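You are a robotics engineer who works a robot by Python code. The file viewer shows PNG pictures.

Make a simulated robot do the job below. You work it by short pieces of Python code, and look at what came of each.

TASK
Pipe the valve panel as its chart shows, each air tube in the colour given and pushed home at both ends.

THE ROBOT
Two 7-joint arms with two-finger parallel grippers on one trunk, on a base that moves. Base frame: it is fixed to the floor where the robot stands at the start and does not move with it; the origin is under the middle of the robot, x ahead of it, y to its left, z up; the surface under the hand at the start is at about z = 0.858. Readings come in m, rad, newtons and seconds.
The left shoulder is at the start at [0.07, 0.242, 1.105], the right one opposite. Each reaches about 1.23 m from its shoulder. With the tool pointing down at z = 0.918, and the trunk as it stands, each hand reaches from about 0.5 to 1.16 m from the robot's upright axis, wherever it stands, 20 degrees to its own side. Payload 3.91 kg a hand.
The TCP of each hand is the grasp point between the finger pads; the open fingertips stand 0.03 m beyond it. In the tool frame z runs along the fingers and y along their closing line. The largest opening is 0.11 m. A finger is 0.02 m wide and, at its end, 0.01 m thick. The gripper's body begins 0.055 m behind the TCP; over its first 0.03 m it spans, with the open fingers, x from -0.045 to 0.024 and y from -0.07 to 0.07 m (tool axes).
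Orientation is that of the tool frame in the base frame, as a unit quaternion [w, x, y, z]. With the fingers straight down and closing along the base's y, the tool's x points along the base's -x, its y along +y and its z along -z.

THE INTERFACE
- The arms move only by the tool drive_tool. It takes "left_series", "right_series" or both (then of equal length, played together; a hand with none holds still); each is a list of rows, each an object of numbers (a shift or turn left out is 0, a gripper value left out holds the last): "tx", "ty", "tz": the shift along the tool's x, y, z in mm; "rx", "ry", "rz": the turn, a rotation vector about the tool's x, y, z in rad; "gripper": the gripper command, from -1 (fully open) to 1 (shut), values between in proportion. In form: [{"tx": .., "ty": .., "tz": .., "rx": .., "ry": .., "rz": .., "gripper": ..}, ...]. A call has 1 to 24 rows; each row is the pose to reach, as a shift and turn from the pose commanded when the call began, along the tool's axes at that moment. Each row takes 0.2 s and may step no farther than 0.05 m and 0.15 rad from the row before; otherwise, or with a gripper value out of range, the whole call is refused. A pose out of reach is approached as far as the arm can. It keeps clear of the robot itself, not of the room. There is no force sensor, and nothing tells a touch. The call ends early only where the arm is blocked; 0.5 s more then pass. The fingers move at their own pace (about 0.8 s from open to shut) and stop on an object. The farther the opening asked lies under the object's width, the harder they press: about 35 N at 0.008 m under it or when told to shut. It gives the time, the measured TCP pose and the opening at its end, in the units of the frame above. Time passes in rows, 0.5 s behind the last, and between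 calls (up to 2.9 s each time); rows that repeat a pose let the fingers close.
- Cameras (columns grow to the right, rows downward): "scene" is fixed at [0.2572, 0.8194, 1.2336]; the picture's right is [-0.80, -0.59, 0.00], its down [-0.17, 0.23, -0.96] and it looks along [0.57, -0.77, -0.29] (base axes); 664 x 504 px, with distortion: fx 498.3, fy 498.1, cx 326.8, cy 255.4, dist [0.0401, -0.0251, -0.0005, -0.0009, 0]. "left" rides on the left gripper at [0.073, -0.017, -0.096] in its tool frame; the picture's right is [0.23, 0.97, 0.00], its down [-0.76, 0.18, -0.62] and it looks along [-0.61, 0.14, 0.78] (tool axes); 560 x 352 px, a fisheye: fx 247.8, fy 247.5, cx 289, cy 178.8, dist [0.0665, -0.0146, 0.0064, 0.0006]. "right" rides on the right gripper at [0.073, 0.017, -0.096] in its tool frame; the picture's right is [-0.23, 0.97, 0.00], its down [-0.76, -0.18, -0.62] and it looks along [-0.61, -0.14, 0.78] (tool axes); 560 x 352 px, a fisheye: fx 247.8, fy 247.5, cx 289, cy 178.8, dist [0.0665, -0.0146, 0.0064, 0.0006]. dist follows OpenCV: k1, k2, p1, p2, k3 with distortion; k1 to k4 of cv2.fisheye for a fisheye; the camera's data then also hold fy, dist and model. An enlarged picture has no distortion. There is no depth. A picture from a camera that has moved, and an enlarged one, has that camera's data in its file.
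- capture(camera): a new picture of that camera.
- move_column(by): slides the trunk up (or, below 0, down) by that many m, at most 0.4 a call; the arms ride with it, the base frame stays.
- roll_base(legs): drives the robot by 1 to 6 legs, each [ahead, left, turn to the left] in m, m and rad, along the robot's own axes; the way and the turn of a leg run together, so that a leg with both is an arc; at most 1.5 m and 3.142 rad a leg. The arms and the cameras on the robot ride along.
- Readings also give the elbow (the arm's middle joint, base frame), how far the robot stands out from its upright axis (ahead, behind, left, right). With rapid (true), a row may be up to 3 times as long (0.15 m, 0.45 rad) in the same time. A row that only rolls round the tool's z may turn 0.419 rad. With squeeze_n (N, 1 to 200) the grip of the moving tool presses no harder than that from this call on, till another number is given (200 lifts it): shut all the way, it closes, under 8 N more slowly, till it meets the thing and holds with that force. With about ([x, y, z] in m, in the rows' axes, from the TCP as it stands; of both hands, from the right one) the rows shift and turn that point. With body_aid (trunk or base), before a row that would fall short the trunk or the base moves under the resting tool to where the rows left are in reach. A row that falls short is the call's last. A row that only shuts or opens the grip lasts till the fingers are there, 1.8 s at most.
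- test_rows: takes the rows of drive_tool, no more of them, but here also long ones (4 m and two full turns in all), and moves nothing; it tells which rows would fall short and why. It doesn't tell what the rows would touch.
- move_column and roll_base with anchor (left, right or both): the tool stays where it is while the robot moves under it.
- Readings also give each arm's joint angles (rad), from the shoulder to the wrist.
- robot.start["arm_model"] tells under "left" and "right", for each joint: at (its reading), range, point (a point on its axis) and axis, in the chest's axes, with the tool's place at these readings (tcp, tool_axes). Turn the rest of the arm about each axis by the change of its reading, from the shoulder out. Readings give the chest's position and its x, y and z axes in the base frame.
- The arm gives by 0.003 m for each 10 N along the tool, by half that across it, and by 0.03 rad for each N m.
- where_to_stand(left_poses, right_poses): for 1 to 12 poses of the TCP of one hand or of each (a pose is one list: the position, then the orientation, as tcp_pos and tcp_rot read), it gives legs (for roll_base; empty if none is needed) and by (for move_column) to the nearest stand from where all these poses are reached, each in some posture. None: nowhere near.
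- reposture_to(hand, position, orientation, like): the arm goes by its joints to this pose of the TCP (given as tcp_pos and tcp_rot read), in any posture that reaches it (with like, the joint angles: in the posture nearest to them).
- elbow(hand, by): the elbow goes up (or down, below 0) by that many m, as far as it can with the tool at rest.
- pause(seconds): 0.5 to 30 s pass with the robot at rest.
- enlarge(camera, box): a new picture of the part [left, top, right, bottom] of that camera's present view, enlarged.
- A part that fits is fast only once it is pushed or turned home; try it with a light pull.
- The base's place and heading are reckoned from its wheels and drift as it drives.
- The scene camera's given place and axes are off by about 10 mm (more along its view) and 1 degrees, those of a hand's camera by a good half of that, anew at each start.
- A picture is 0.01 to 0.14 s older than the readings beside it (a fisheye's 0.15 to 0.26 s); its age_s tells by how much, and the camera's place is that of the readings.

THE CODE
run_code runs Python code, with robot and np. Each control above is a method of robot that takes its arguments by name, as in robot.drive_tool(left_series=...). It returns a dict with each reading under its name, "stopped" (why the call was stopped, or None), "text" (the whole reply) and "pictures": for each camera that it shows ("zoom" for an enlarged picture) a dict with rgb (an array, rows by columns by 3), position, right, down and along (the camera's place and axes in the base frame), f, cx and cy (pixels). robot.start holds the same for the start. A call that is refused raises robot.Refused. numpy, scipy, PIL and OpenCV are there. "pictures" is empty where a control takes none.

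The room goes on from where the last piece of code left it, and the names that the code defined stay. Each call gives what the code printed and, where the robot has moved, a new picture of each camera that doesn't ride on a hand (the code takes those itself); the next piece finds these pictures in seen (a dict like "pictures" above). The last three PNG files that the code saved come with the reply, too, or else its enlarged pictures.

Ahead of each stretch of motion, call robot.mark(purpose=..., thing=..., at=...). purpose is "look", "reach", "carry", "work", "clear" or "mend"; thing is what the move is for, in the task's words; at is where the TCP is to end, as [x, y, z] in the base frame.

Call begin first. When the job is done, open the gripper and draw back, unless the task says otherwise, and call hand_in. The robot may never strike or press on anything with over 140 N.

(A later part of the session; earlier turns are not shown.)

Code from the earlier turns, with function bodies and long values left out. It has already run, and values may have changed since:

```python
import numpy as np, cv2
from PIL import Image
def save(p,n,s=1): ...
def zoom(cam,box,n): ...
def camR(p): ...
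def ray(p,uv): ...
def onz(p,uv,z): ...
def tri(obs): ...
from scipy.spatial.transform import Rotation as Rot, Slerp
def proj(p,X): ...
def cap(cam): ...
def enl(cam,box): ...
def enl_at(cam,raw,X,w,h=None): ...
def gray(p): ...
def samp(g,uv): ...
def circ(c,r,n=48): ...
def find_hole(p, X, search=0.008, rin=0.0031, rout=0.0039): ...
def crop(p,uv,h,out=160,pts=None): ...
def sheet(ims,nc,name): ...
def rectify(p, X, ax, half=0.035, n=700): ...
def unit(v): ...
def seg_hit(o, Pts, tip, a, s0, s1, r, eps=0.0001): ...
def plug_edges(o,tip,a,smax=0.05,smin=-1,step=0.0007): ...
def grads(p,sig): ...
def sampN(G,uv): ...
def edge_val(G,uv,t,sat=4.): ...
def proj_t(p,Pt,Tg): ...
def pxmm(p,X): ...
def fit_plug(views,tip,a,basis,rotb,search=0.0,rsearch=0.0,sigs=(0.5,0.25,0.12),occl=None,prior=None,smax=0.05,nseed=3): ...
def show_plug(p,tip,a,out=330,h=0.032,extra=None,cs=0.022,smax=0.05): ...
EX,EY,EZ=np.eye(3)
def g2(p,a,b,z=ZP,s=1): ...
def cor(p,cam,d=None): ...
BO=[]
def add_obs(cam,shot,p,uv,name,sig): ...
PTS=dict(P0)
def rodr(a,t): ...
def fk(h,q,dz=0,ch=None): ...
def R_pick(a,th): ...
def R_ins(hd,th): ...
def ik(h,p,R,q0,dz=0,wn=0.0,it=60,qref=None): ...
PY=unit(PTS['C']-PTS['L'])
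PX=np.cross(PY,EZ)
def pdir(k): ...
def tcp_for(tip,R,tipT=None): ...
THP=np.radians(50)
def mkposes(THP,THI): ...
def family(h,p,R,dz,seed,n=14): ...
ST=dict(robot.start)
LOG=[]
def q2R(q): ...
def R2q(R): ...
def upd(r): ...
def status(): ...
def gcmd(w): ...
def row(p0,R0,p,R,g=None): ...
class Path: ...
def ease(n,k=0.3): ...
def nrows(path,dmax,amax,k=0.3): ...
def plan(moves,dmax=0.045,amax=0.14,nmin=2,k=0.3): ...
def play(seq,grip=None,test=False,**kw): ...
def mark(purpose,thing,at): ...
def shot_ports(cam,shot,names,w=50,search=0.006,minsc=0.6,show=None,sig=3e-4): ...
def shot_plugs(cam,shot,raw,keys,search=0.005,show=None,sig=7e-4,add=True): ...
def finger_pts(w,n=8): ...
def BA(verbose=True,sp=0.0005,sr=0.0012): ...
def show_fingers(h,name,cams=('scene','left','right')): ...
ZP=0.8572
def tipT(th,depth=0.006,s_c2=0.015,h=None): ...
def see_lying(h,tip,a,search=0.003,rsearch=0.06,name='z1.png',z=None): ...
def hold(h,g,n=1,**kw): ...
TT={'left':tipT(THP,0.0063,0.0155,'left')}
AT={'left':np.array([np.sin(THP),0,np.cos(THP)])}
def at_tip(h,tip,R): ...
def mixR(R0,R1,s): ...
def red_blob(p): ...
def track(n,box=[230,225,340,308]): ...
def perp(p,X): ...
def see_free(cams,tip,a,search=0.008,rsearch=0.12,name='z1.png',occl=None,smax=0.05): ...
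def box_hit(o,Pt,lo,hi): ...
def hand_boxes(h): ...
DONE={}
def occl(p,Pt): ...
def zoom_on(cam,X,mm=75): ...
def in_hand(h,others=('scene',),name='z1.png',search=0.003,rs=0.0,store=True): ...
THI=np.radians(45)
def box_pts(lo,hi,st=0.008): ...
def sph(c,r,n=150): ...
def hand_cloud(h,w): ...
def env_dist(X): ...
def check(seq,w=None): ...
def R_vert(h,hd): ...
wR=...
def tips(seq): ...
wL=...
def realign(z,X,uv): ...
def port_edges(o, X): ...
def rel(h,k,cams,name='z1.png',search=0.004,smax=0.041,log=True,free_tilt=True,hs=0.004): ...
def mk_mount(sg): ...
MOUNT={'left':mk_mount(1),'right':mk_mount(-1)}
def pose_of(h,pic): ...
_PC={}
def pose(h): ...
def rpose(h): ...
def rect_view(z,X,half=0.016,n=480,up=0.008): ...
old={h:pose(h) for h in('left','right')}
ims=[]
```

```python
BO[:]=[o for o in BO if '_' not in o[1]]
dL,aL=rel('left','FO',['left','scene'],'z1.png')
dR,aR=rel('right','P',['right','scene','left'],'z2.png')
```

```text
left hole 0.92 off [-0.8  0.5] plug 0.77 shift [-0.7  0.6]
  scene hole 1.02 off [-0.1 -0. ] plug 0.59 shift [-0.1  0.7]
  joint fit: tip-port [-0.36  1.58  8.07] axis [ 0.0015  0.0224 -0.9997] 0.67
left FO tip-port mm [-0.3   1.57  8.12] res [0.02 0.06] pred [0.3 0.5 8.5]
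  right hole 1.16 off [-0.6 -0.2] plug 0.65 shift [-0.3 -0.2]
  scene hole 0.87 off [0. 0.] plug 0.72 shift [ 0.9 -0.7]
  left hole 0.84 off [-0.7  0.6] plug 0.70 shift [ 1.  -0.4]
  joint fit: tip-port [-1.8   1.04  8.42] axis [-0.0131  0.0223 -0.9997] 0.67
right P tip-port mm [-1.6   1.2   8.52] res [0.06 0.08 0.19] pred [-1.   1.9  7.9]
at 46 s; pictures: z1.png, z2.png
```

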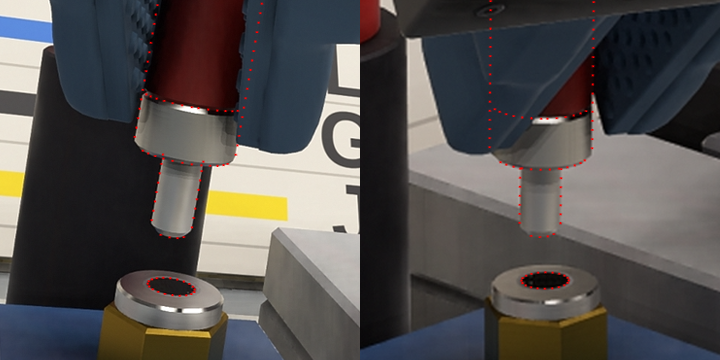

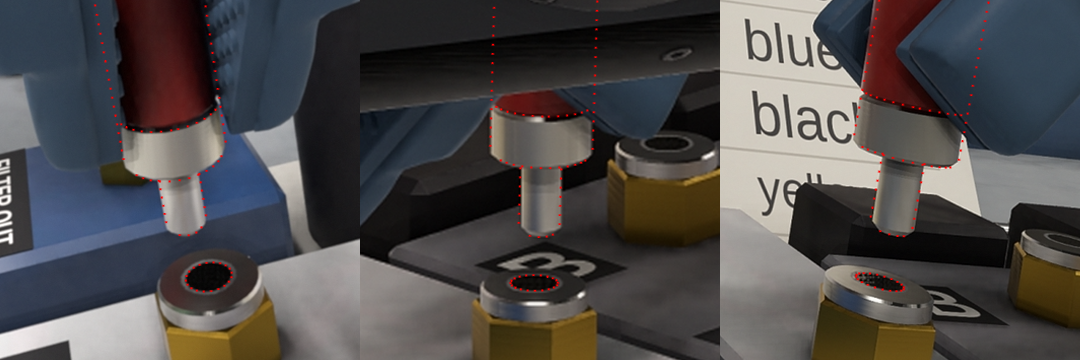

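```python
def shifted(h,d,axis=None):
    p,R=pose(h); tip=p+R@TT[h]
    R2=R if axis is None else Rot.from_rotvec(np.cross(axis,-EZ)).as_matrix()@R
    return tip+d-R2@TT[h],R2
def settle(s=0.5): return upd(robot.pause(seconds=s))
def line(h,target,n,hold=0):
    p,R=pose(h); P=Path([(p,R),target]); s=list(zip(*P.at(ease(n,0.4)[1:]))); return s+[s[-1]]*hold
tl=shifted('left',-dL+[0,0,0.0015],aL); tr=shifted('right',-dR*[1.05,0.95,1]+[0,0,0.0015],aR)
mark('carry','red air tube',tr[0])
play({'left':line('left',tl,3),'right':line('right',tr,3)}); settle()
print((pose('left')[0]-tl[0])*1e3,(pose('right')[0]-tr[0])*1e3)
def rects(h,k,cams,name,up=0.008):
    ims=[]
    for c in cams:
        X=PTS[k]; z=zoom_on(c,X+[0,0,0.012],60)
        if (c,k) in HOFF: z=realign(z,X,proj(z,X)[0]+HOFF[c,k]*pxmm(z,X))
        ims.append(rect_view(z,X,n=400,up=up)[0])
    sheet(ims,len(ims),name)
HOFF={}
dL,aL=rel('left','FO',['left','scene'],'z1.png',hs=0.002,search=0.002)
dR,aR=rel('right','P',['right','scene','left'],'z2.png',hs=0.002,search=0.002)
```

```text
[0.0159 0.7598 1.2643] [-0.7038  1.0286 -0.0908]
  left hole 0.83 off [-0.8  1. ] plug 0.71 shift [-0.6  1. ]
  scene hole 0.99 off [-0.1 -0. ] plug 0.56 shift [-0.4  1. ]
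  joint fit: tip-port [0.67 0.6  2.26] axis [ 0.0029  0.0141 -0.9999] 0.63
left FO tip-port mm [0.88 0.4  2.27] res [0.03 0.09] pred [ 0.9 -0.2  3.2]
  right hole 0.73 off [ 0.5 -0.4] plug 0.75 shift [ 0.5 -0.3]
  scene hole 0.67 off [-0.   0.1] plug 0.67 shift [-0.  -0.7]
  left hole 0.63 off [-0.9  1. ] plug 0.69 shift [ 0.2 -0.4]
  joint fit: tip-port [-0.02  1.45  1.27] axis [-0.0093  0.0116 -0.9999] 0.68
right P tip-port mm [0.23 1.5  1.33] res [0.05 0.04 0.21] pred [-0.2  2.   0.8]
at 48 s; pictures: scene, z1.png, z2.png
```

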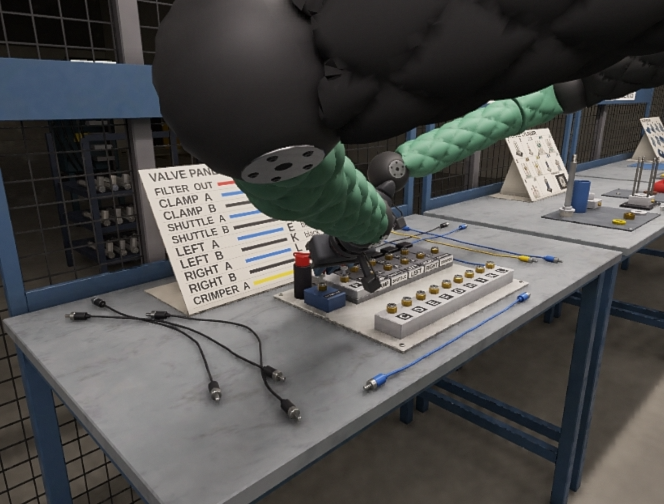

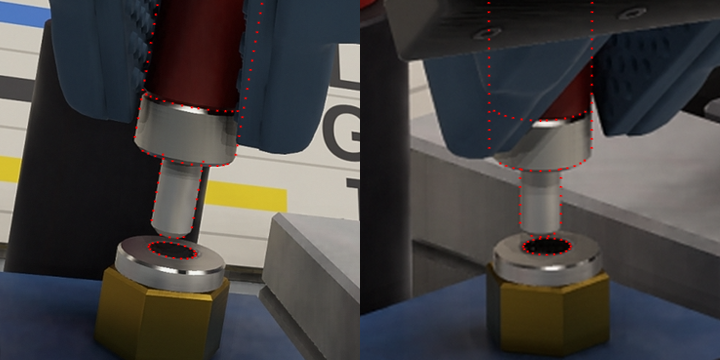

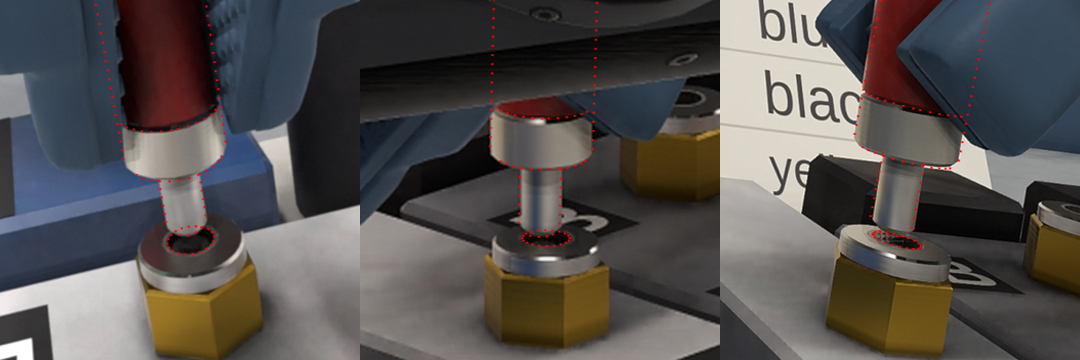

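```python
def seq_in(h,d,depth,n=3):
    a=shifted(h,np.array([-d[0],-d[1],0])); b=shifted(h,np.array([-d[0],-d[1],-d[2]-depth]))
    return [a]+[(a[0]+(b[0]-a[0])*s,b[1]) for s in np.linspace(0,1,n+1)[1:]]
dL0,dR0=dL.copy(),dR.copy()
sL=seq_in('left',dL*[0.9,1.2,1],0.004); sR=seq_in('right',dR*[0.5,1,1],0.004)
mark('work','red air tube',sR[-1][0])
play({'left':sL,'right':sR}); settle()
print((pose('left')[0]-sL[-1][0])*1e3,(pose('right')[0]-sR[-1][0])*1e3)
def ring_edges(o,X):
    # visible parts of the port's ring that a seated plug does not hide
    v=o-X; e1=unit([v[0],v[1],0]); e2=np.cross(EZ,e1); Pt=[];Tg=[]
    for ph in np.linspace(-1.15,1.15,21):
        for r,dz in((0.0080,-0.0030),(0.0078,-0.0003)):
            Pt.append(X+r*(np.cos(ph)*e1+np.sin(ph)*e2)+dz*EZ);Tg.append(-np.sin(ph)*e1+np.cos(ph)*e2)
    for sg in(-1,1):
        for dz in np.linspace(-0.0026,-0.0005,8): Pt.append(X+sg*0.008*e2+dz*EZ);Tg.append(EZ)
    return np.array(Pt),np.array(Tg)
def views(pairs,name,up=0.008,half=0.016):
    ims=[]
    for k,c in pairs:
        X=PTS[k]; z=zoom_on(c,X+[0,0,0.012],60); im=rect_view(z,X,n=400,up=up,half=half)[0]; cv2.putText(im,k+' '+c,(15,395),0,0.5,(0,255,0)); ims.append(im)
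    sheet(ims,len(ims),name)
views([('FO','left'),('FO','scene'),('P','right'),('P','left')],'z1.png')
```

```text
[-0.883  -0.26    0.6193] [1.4727 0.5345 0.554 ]
at 49 s; pictures: scene, z1.png
```

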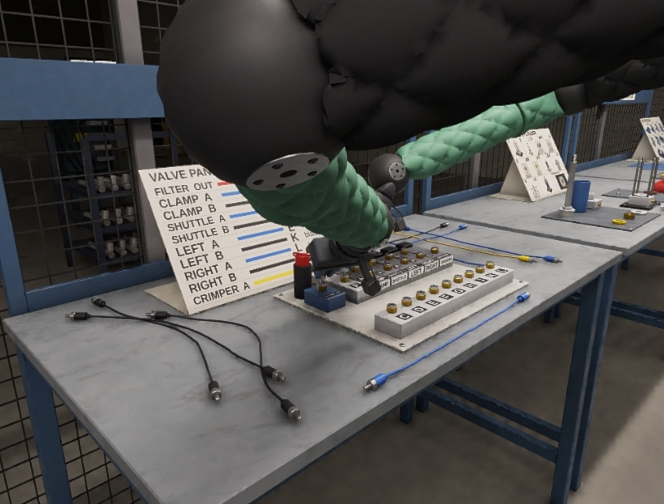

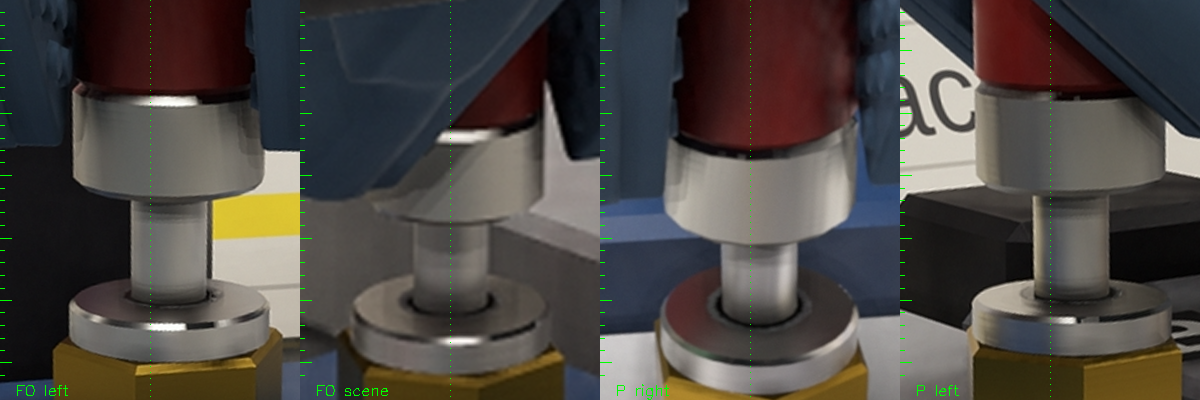

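```python
def zmove(hs,zs,grip=None):
    return play({h:[(pose(h)[0]+[0,0,z],pose(h)[1]) for z in zs] for h in hs},grip=grip)
p0={h:pose(h)[0] for h in('left','right')}
mark('work','red air tube',p0['right']-[0,0,0.009])
zmove(['left','right'],[-0.003,-0.006,-0.009,-0.011,-0.012]); settle()
for h in p0: print(h,(pose(h)[0]-p0[h])*1e3)
views([('FO','left'),('FO','scene'),('P','right'),('P','left')],'z1.png')
```

```text
left [-1.2586 -0.2529 -9.5448]
right [-1.4952 -0.1198 -8.787 ]
at 51 s; pictures: scene, z1.png
```

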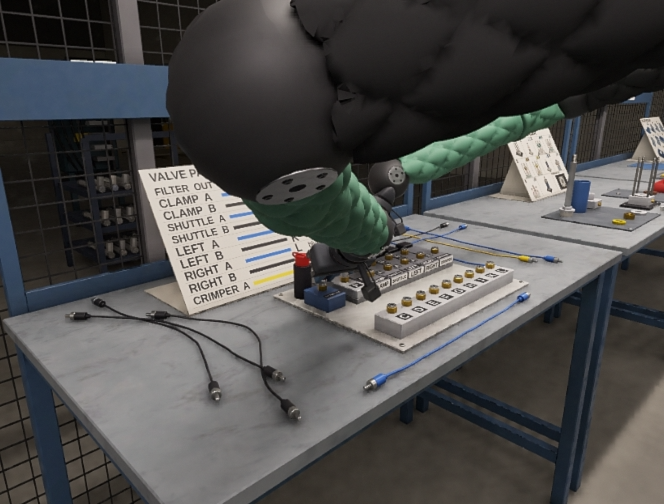

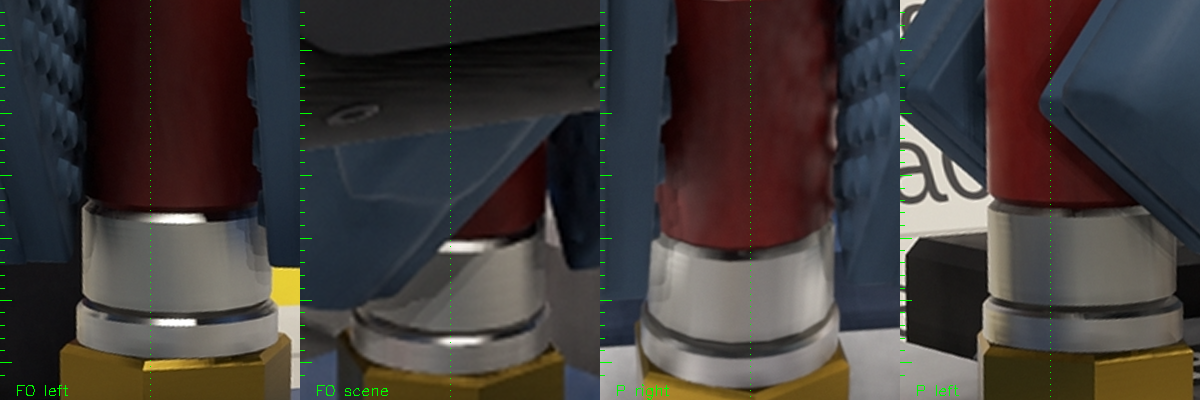

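```python
p1={h:pose(h)[0] for h in('left','right')}
mark('work','red air tube',p1['right'])
zmove(['left','right'],[0.003,0.005,0.005]); settle()
for h in p0: print(h,(pose(h)[0]-p1[h])*1e3)
views([('FO','left'),('FO','scene'),('P','right'),('P','left')],'z1.png')
```

```text
left [1.6881 1.3779 0.4826]
right [ 0.6492  1.039  -1.3338]
at 52 s; pictures: scene, z1.png
```

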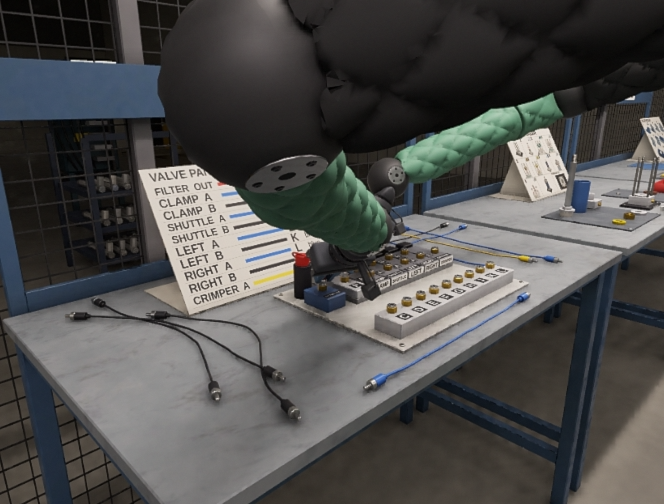

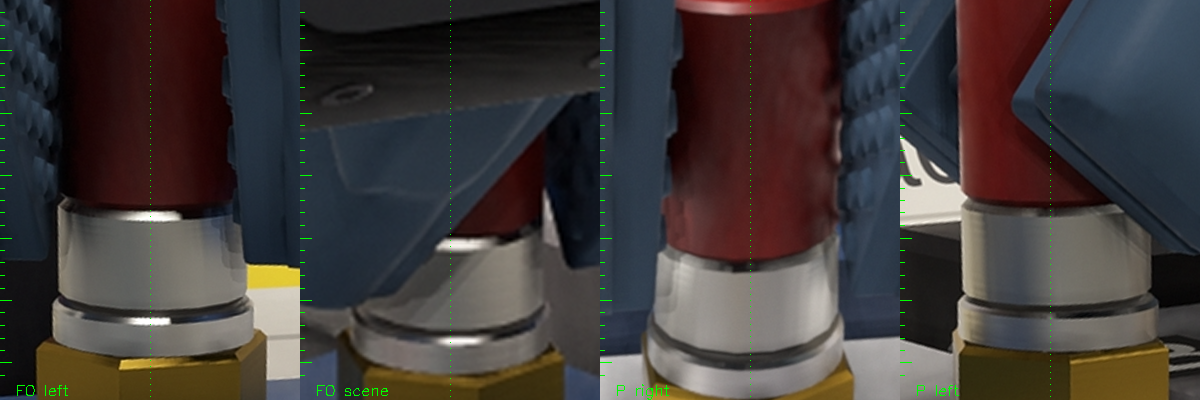

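```python
DONE.update(FO='red',P='red')
_pose_pic=pose
def pose(h):
    p,R=_pose_pic(h); p2,R2=rpose(h); return (p+p2)/2,mixR(R,R2,0.5)
FOFF={'left':np.array([-0.001,-0.0015,0]),'right':np.array([-0.001,-0.0008,0])}
def back(h,d): p,R=pose(h); return (p-d*R[:,2],R)
def hover_for(h,tip,a,up=0.05):
    R=R_pick(a,THP); return (np.array(tip)-R@tipT(THP,0.0058,0.0155,h)+[0,0,up],R)
def catch_pose(h,tip,hd,th=THI,lean=0):
    R=R_ins(hd,th); return (np.array(tip)-R@tipT(th,0.012,0.017,h),R)
a=pdir('b0R'); tipR=PTS['pl_b0R']+0.022*a; aL_=pdir('b0L'); tipL=PTS['pl_b0L']+0.022*aL_; print(tipR,a,tipL,aL_,np.linalg.norm(tipR-tipL))
hv=hover_for('right',tipR,a)
bR=back('right',0.07); bL=back('left',0.07)
wR=[bR,(np.array([0.68,-0.15,1.05]),mixR(bR[1],hv[1],0.45)),hv]
cw=catch_pose('left',tipL+[0,-0.012,0.04]-0.06*PX,-PX)
wL=[bL,(np.array([0.62,0.22,1.02]),mixR(bL[1],cw[1],0.6)),cw]
seq=plan({'left':wL,'right':wR}); check(seq,{'left':0.032,'right':0.032}); print(play(seq,test=True))
```

```text
[ 0.4975 -0.2203  0.8568] [-0.1269 -0.9919  0.    ] [0.5847 0.2859 0.8569] [0.1709 0.9853 0.    ] 0.5136231084761973
n 17 {'ltable': (0.056, 0), 'lknob': (0.03, 0), 'lblocks': (0.011, 0), 'lports': (0.006, 0), 'ljm': (0.111, 13), 'rtable': (0.051, 16), 'rknob': (0.045, 0), 'rblocks': (0.011, 0), 'rports': (0.007, 0), 'rjm': (0.248, 15), 'hands': (0.027, 0), 'arms': (0.114, 0)}
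every row is in reach
at 52 s; pictures: scene
```

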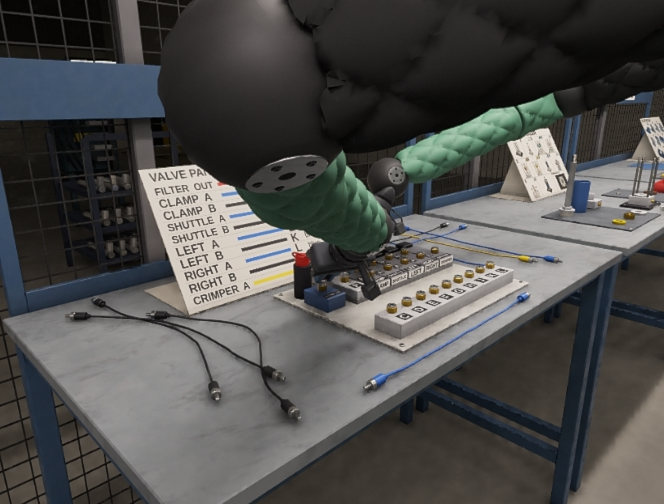

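```python
def release(hs,w=0.032):
    return upd(robot.drive_tool(**{h+'_series':[dict(gripper=gcmd(w))] for h in hs}))
mark('clear','red air tube',bR[0])
release(['left','right']); print(ST['left_gripper_width'],ST['right_gripper_width'])
bR=back('right',0.07); bL=back('left',0.07)
wR=[bR,(np.array([0.68,-0.15,1.05]),mixR(bR[1],hv[1],0.45)),hv]
cw=catch_pose('left',tipL+[0,-0.012,0.04]-0.04*PX,-PX)
wL=[bL,(np.array([0.64,0.22,1.02]),mixR(bL[1],cw[1],0.6)),cw]
seq=plan({'left':wL,'right':wR})
if min(ST['left_gripper_width'],ST['right_gripper_width'])>0.028:
    mark('reach','blue air tube',hv[0]-[0,0,0.05])
    play(seq,grip={'left':{9:gcmd(0.06)}}); settle(); status()
    tt,aa=see_lying('right',tipR,a)
    save(enl('scene',[260,215,400,321]),'z2.png'); save(cap('right'),'r.png',2)
```

```text
0.0325 0.0318
left [0.5274 0.2864 0.939 ] [ 0.385  0.078  0.919 -0.033] w 0.0595 q [ 1.06  1.23 -1.9   2.37 -0.06 -1.01  1.58] el [0.25 0.74 1.29]
right [ 0.5018 -0.1785  0.9269] [-0.255 -0.621  0.706 -0.225] w 0.0318 q [ 1.52  0.49 -2.25  2.12  1.32 -1.67  0.28] el [ 0.56 -0.47  1.36]
t 58.4 chest [0.0106, 0.0029, 1.404]
plug [ 0.4947 -0.2202  0.8572] [-0.1738 -0.9848  0.    ] score 0.56 free z [ 0.495  -0.2205  0.8557] 0.59
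at 58 s; pictures: scene, z1.png, z2.png, r.png
```

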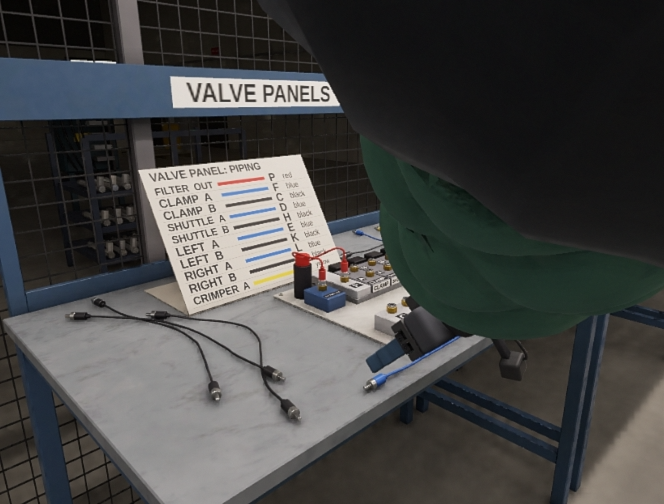

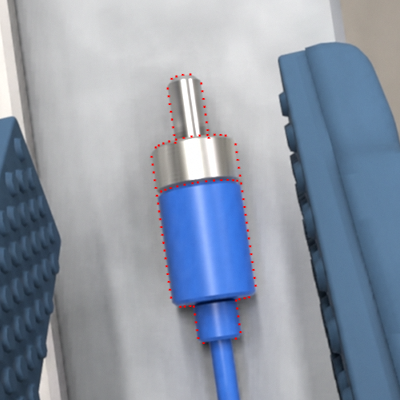

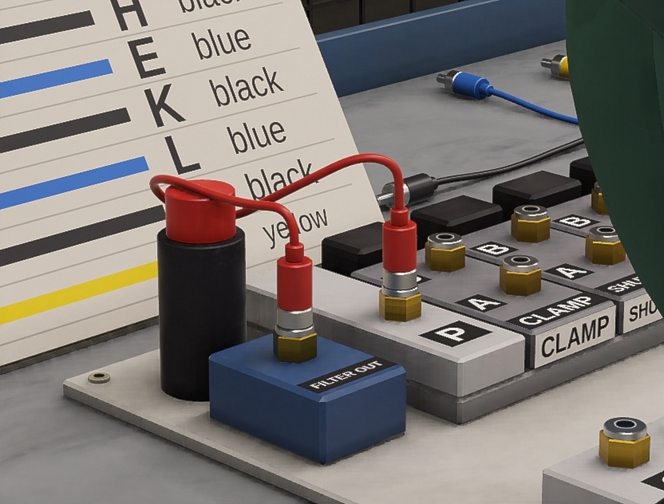

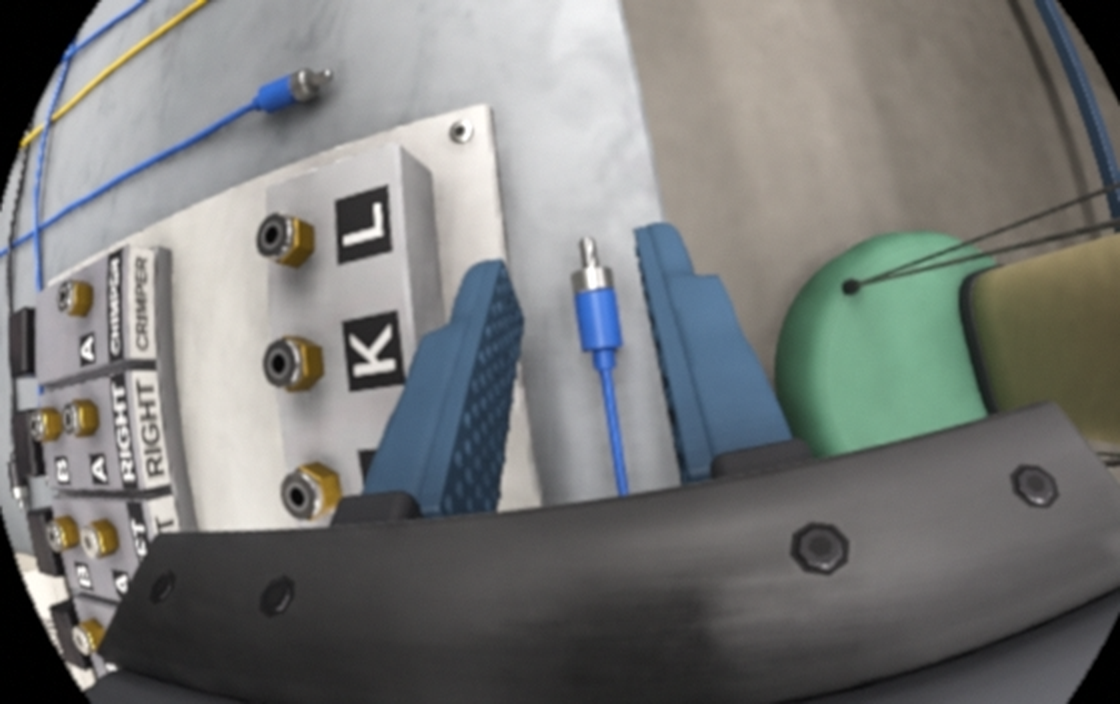

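```python
def cam_to_mean(h,X):
    # a point measured with the hand camera, moved into the frame of the averaged tool pose
    p,R=_pose_pic(h); p2,R2=pose(h); return p2+R2@(R.T@(X-p))
def descend(h,tt,aa,th=None,depth=0.0058,s=0.0158,w=0.03,n=4):
    th=THP if th is None else th
    t2=cam_to_mean(h,tt); t2[2]=ZP
    R=R_pick(aa,th); pg=t2-R@tipT(th,depth,s,h)
    seq={h:line(h,(pg,R),n)}; 
    TT[h]=tipT(th,depth+0.0003,s,h);AT[h]=np.array([np.sin(th),0,np.cos(th)])
    return seq,pg
raw,got=shot_ports('right','right_b0',['L','K','J'],search=0.003);print(got)
print('plate edge',onz(raw,[(255,150),(268,245)],0.858)@PX-tt@PX)
seq,pg=descend('right',tt,aa); check(seq)
mark('reach','blue air tube',pg); play(seq,grip={'right':{0:gcmd(0.028)}}); settle()
def grasp_check(h,tt,aa,name='z1.png'):
    raw=cor(cap(h),h); zz=zoom_on(h,tt-0.022*aa,70); e1,e2,w=perp(zz,tt)
    t,a,sc=fit_plug([zz],tt,aa,[EX,EY],[EZ],search=0.004,nseed=1,occl=occl)
    t,a,sc=fit_plug([zz],t,a,[EX,EY,EZ*3],[EZ],sigs=(0.25,0.12),occl=occl)
    p,R=_pose_pic(h); print('in tool',np.round(R.T@(t-p)*1e3,1),'want',np.round(TT[h]*1e3,1),'%.2f'%sc,'c1 z',np.round((pose(h)[0]+R@(np.array([-0.0096,0,0.03])+FOFF[h]))[2],4))
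    Image.fromarray(show_plug(zz,t,a,400)).save(name)
grasp_check('right',tt,aa)
```

```text
[('L', [1.4, -0.8]), ('K', [1.4, -0.9]), ('J', [1.4, -0.9])]
plate edge [0.0303 0.0306]
n 4 {'rtable': (0.001, 3), 'rblocks': (0.002, 3), 'rports': (0.019, 3), 'hands': (0.222, 3), 'arms': (0.218, 3)}
in tool [13.4 -1.1 48.2] want [16.7 -0.8 44.9] 0.60 c1 z 0.8552
at 60 s; pictures: scene, z1.png
```

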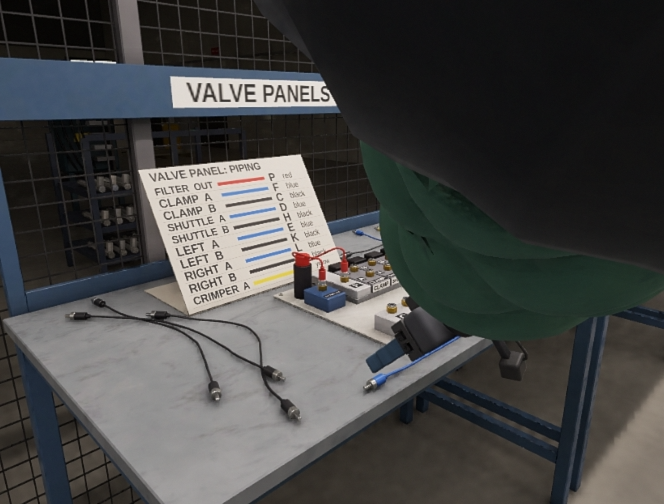

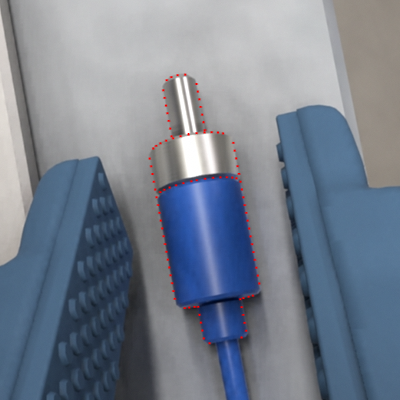

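```python
p,R=pose('right'); Rt=seq['right'][-1][1]
print((p-pg)*1e3,(rpose('right')[0]-pg)*1e3,'rot world',Rot.from_matrix(R@Rt.T).as_rotvec(),'tool',Rot.from_matrix(Rt.T@R).as_rotvec()); status()
print(LOG[-2]['right_tcp_pos'],LOG[-1]['right_tcp_pos'])
save(cap('right'),'r.png',2); save(cap('left'),'l.png',2)
```

```text
[ 0.2673 -0.6539  3.8325] [-0.4239 -0.4007  4.9051] rot world [0.0013 0.0046 0.0011] tool [-0.0029 -0.0005 -0.0039]
left [0.5274 0.2865 0.9389] [ 0.385  0.078  0.919 -0.033] w 0.0595 q [ 1.06  1.23 -1.9   2.38 -0.06 -1.02  1.58] el [0.25 0.74 1.29]
right [ 0.5014 -0.1796  0.8861] [-0.263 -0.605  0.719 -0.218] w 0.0277 q [ 1.47  0.48 -2.27  2.05  1.3  -1.64  0.3 ] el [ 0.56 -0.46  1.33]
t 60.1 chest [0.0099, 0.0035, 1.4026]
[0.5013, -0.1797, 0.8861] [0.5014, -0.1796, 0.8861]
at 60 s; pictures: r.png, l.png
```

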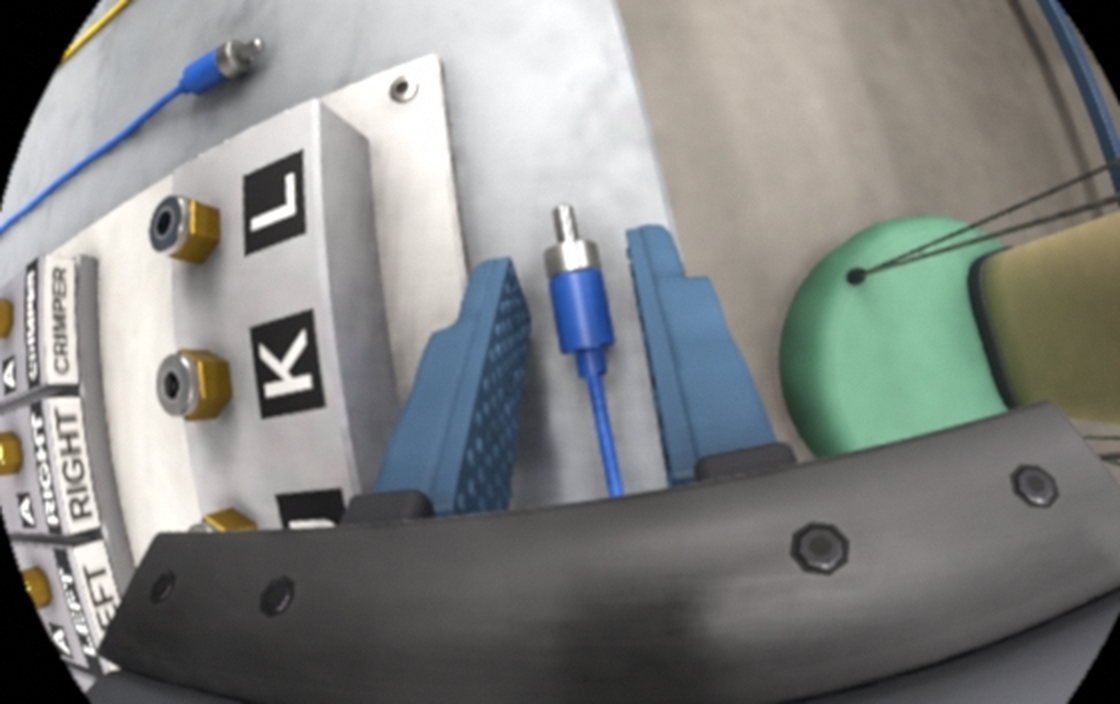

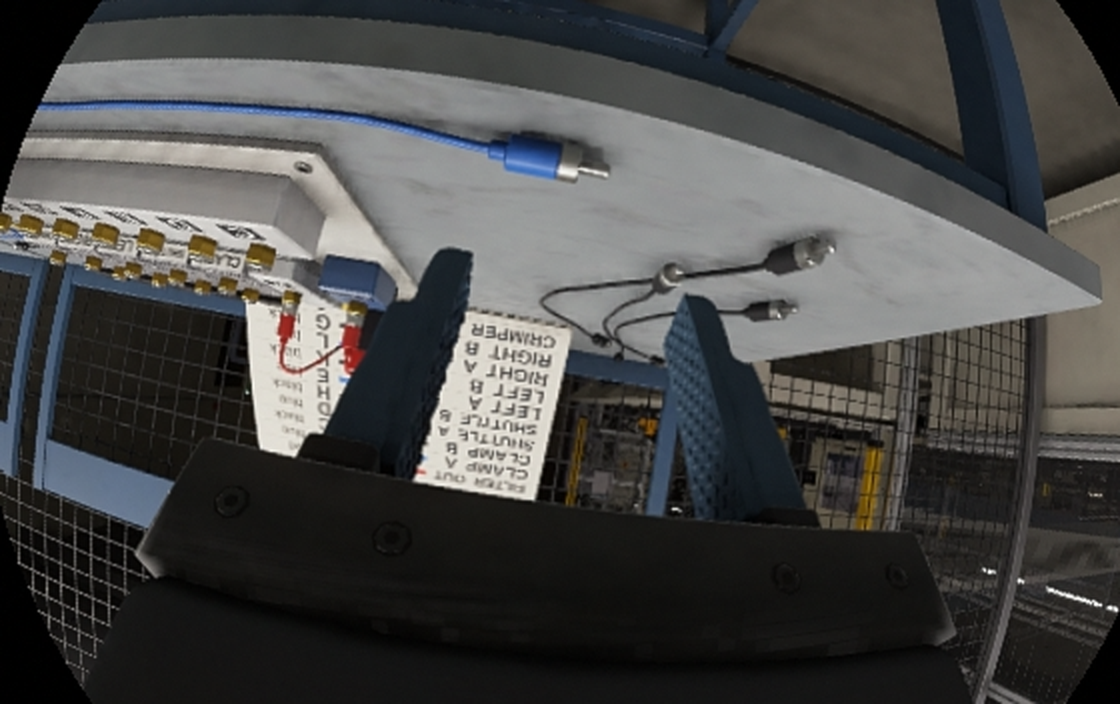

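```python
mark('reach','blue air tube',pg)
zmove(['right'],[-0.0025,-0.004]); settle()
grasp_check('right',tt,aa); print(pose('right')[0]-pg)
```

```text
in tool [15.8 -0.  45.2] want [16.7 -0.8 44.9] 0.62 c1 z 0.8504
[ 0.0004 -0.0016 -0.001 ]
at 61 s; pictures: scene, z1.png
```

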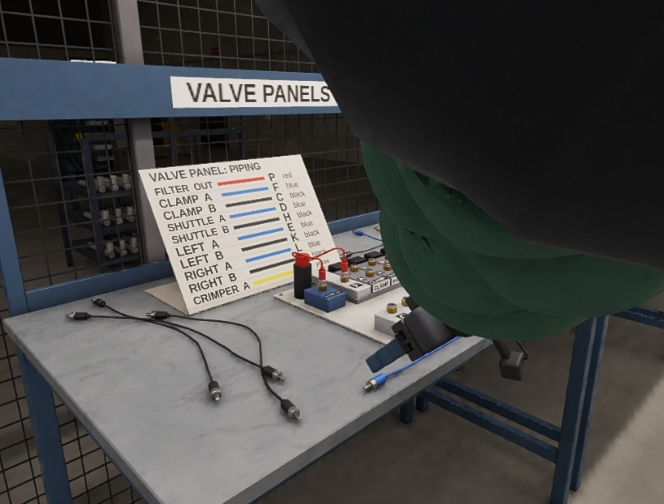

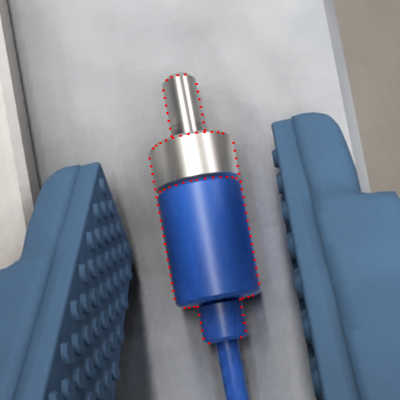

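```python
CMD={h:pose(h) for h in('left','right')}
_play0=play
def play(seq,grip=None,test=False,base=None,**kw):
    grip=grip or {}; n=max(len(s) for s in seq.values()); seq={h:list(s)+[s[-1]]*(n-len(s)) for h,s in seq.items()}
    base={h:pose(h) for h in seq}
    nch=-(-n//24); cuts=[round(i*n/nch) for i in range(nch+1)]
    if test:
        idx=np.unique(np.round(np.linspace(0,n-1,min(n,24))).astype(int))
        return robot.test_rows(**{h+'_series':[row(*base[h],*s[i]) for i in idx] for h,s in seq.items()})['text']
    for a,b in zip(cuts[:-1],cuts[1:]):
        r=upd(robot.drive_tool(**{h+'_series':[row(*base[h],*s[i],grip.get(h,{}).get(i)) for i in range(a,b)] for h,s in seq.items()},**kw))
        for h,s in seq.items():
            p0,R0=base[h]; p1,R1=s[b-1]; c,Rc=CMD[h]; CMD[h]=(c+Rc@(R0.T@(p1-p0)),Rc@R0.T@R1)
        if r.get('stopped'): break
        base={h:s[b-1] for h,s in seq.items()}
    return r
def cmderr():
    for h in CMD: print(h,'meas-cmd',np.round((pose(h)[0]-CMD[h][0])*1e3,1),np.round(Rot.from_matrix(pose(h)[1]@CMD[h][1].T).as_rotvec()*1e3,1))
def close(h):
    hold(h,1.0); w=ST[h+'_gripper_width']; print('width',w); return 0.0115<w<0.016
def slow_up(last,dz,step=0.006):
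    n=int(np.ceil(dz/step)); return [(last[0]+[0,0,dz*s],last[1]) for s in ease(n+2,0.2)[1:]]
ok=close('right')
p,R=pose('right'); Rv_=R_ins(-PY,THP)
hang=tipL-0.014*aL_
end=np.array([hang[0],hang[1],0])-0.02*PY
w=[(p+[0,0.01,0.04],R),at_tip('right',[0.535,0.0,1.03],mixR(R,Rv_,0.5)),at_tip('right',end+[0,0,1.185],Rv_)]
seq=plan({'right':w},dmax=0.04); n1=len(seq['right']); up=slow_up(seq['right'][-1],0.095)
check({'right':seq['right']+up}); t=play({'right':seq['right']+up},test=True); print(t,n1,len(up))
if ok and 'every row' in t:
    mark('carry','blue air tube',up[-1][0]); play(seq)
    save(cap('left'),'l0.png',1.5)
    play({'right':slow_up(pose('right'),0.095)}); status(); cmderr()
    ims=[]
    for i in range(6): ims.append(cv2.resize(enl('scene',[320,310,430,410])['rgb'],None,fx=.5,fy=.5))
    sheet(ims,3,'z1.png'); save(cap('left'),'l.png',1.5)
```

```text
width 0.0138
n 40 {'rtable': (0.002, 0), 'rblocks': (0.003, 0), 'rports': (0.019, 0), 'hands': (0.136, 14), 'arms': (0.154, 17)}
every row is in reach 22 18
left [0.5282 0.2861 0.9384] [ 0.385  0.078  0.919 -0.033] w 0.0595 q [ 1.06  1.22 -1.9   2.37 -0.07 -1.02  1.59] el [0.26 0.74 1.29]
right [0.5711 0.2308 1.3203] [ 0.327 -0.584  0.692  0.271] w 0.0138 q [ 1.54  0.39 -1.46  2.14  1.23 -0.86  0.47] el [ 0.59 -0.41  1.4 ]
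t 71.2 chest [0.0113, 0.0044, 1.4065]
left meas-cmd [ 0.7 -1.2 -1.7] [ 1.5 -0.1 -0.8]
right meas-cmd [-3.1  1.  -0.9] [ 1.8 -5.2 -2. ]
at 72 s; pictures: scene, l0.png, z1.png, l.png
```

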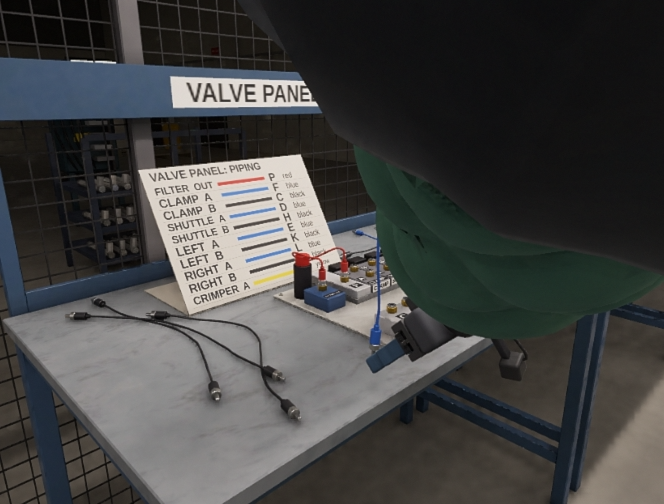

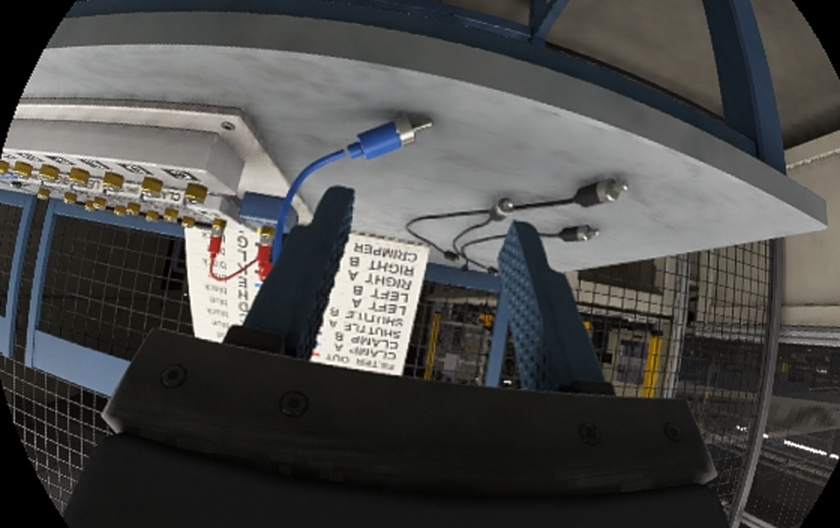

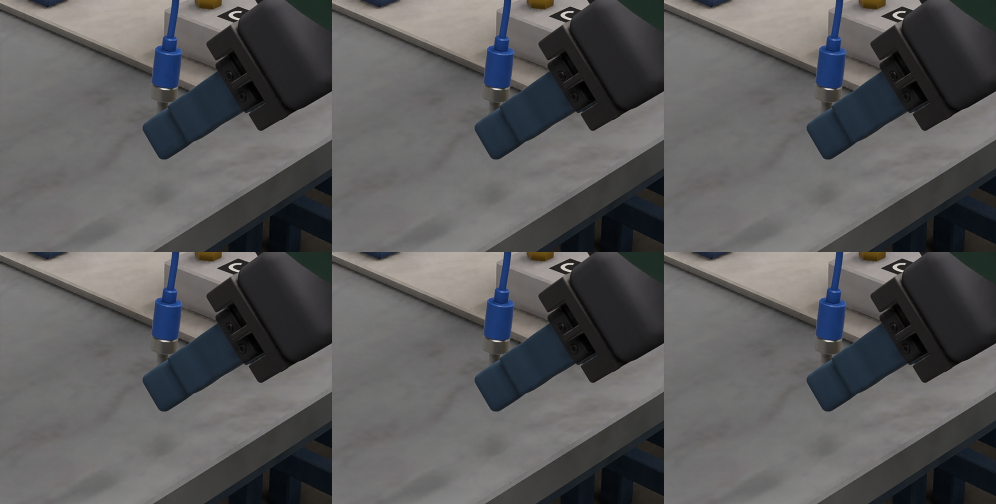

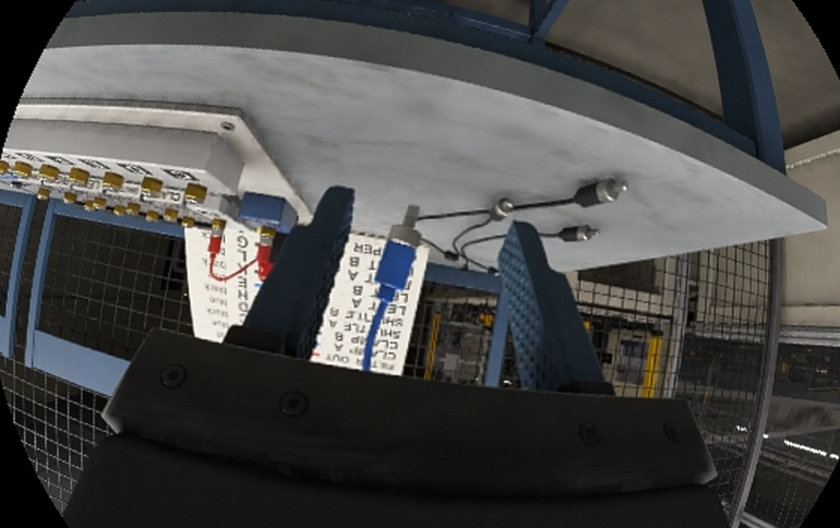

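```python
g,res=tri([(cor(cap('left'),'left'),(414/1.5,205/1.5)),(cor(cap('scene'),'scene'),(374,351))]);print(g,res)
th_,ah_=see_free(['left','scene'],g,-EZ,search=0.006,occl=occl)
def catch_at(h,t,a,hd,th=THI,depth=0.012,s=0.017):
    # tool pose that takes the hanging plug (tip t, axis a) at the angle th
    R=R_ins(hd,th); y=R[:,1]; a2=unit(a-y*(a@y)); R=Rot.from_rotvec(np.cross(-EZ,a2)).as_matrix()@R
    t2=t-0.028*a+0.028*a2
    TT[h]=tipT(th,depth,s,h);AT[h]=np.array([np.sin(th),0,np.cos(th)])
    return t2-R@TT[h],R
cp=catch_at('left',th_,ah_,-PX); seq={'left':line('left',cp,5)}; check(seq)
mark('reach','blue air tube',cp[0]); play(seq,grip={'left':{2:gcmd(0.045)}})
th_,ah_=see_free(['left','scene'],th_,ah_,search=0.006,occl=occl,name='z2.png')
p,R=pose('left'); print(R.T@(th_-p),TT['left'],R.T@ah_); cmderr()
```

```text
[0.5804 0.2679 0.905 ] [0.0039 0.0039]
view scores [np.float64(0.67), np.float64(0.55)] tri res mm [0.1 0.1]
plug [0.5803 0.2701 0.9018] [ 0.0095  0.1477 -0.989 ] 0.66
n 5 {'ljm': (0.164, 0), 'hands': (0.192, 4), 'arms': (0.188, 4)}
view scores [np.float64(0.62), np.float64(0.51)] tri res mm [0.7 0.7]
plug [0.5803 0.2706 0.9019] [ 0.004   0.1441 -0.9895] 0.52
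[0.0196 0.0051 0.0445] [ 0.0195 -0.0015  0.0431] [0.7008 0.1452 0.6985]
left meas-cmd [-0.5 -2.9 -0.3] [-0.5  3.6 -1.5]
right meas-cmd [-3.4  1.1 -0.9] [ 1.1 -5.9 -2.3]
at 73 s; pictures: scene, z1.png, z2.png
```

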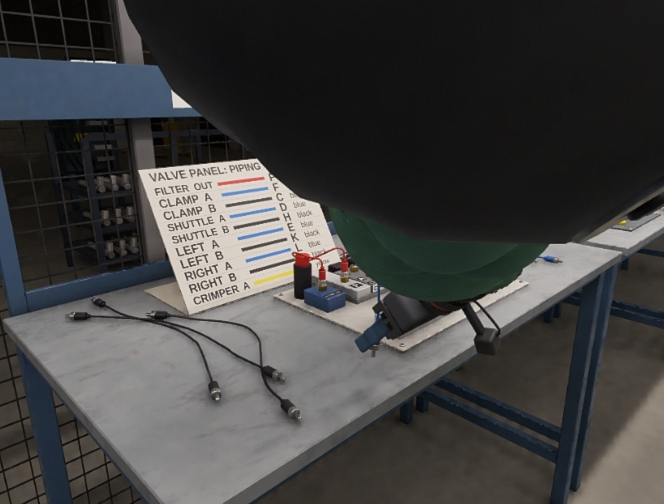

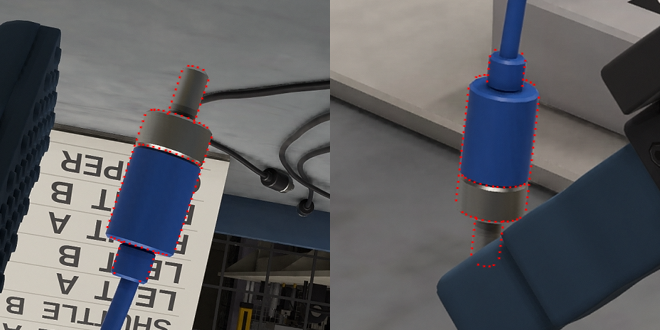

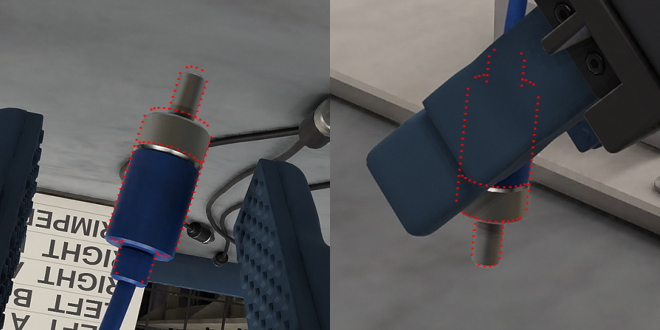

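```python
ok=close('left'); settle()
def in_hand(h,others=(),name='z1.png',search=0.004,joint=True):
    p,R=_pose_pic(h); tip=p+R@TT[h]; a=R@AT[h]; c=tip-0.022*a
    z=zoom_on(h,c,65); e1,e2,w=perp(z,c); a0=AT[h].copy(); y0=FOFF[h][1]
    def prior(t,aa):
        tt=R.T@(t-p); at=R.T@aa
        return 0.004*(((tt[1]-0.028*at[1]-y0)/0.0015)**2+(at[1]/0.03)**2+((np.arctan2(at[0],at[2])-np.arctan2(a0[0],a0[2]))/0.12)**2)
    best=None
    for dw in(-0.004,0,0.004):
        t,aa,sc=fit_plug([z],tip+dw*w,a,[e1,e2],[w],search=search,occl=occl,nseed=1,sigs=(0.4,),prior=prior)
        t,aa,sc=fit_plug([z],t,aa,[e1,e2,w*5],[w,R[:,1]*2.5],sigs=(0.25,0.12),occl=occl,prior=prior)
        if best is None or sc>best[2]: best=(t,aa,sc)
    t,aa,sc=best
    def pr(n): print(h,n,np.round(R.T@(t-p)*1e3,2),'ang %.1f %.1f'%(np.degrees(np.arctan2((R.T@aa)[0],(R.T@aa)[2])),np.degrees((R.T@aa)[1])),'%.2f'%sc)
    pr('own'); Z=[z]
    for c_ in others:
        z2=zoom_on(c_,c); f1,f2,w2=perp(z2,c)
        t2,a2,s2=fit_plug([z2],t,aa,[f1,f2],[w2],search=0.003,occl=occl,nseed=1,sigs=(0.3,0.15))
        print('  ',c_,'shift',np.round([(t2-t)@f1*1e3,(t2-t)@f2*1e3],1),'turn %.1f'%np.degrees(np.cross(aa,a2)@w2),'%.2f'%s2)
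        Z.append(realign(z2,t-0.015*aa,proj(z2,t2-0.015*a2)[0]))
    if others and joint:
        t,aa,sc=fit_plug(Z,t,aa,[EX,EY,EZ],[EX,EY],sigs=(0.2,0.12),occl=occl,prior=prior); pr('joint')
    TT[h]=R.T@(t-p);AT[h]=R.T@aa
    sheet([show_plug(z,t,aa,330) for z in Z],len(Z),name)
in_hand('left',['scene'],'z1.png'); in_hand('right',[],'z2.png'); save(cap('right'),'r.png',1.5)
```

```text
width 0.0139
left own [18.04 -2.04 44.68] ang 44.2 -0.6 0.56
   scene shift [ 0.3 -0. ] turn 0.2 0.48
left joint [18.04 -2.03 44.72] ang 44.3 -0.5 0.51
right own [16.14  0.43 44.5 ] ang 50.8 1.1 0.61
at 75 s; pictures: scene, z1.png, z2.png, r.png
```

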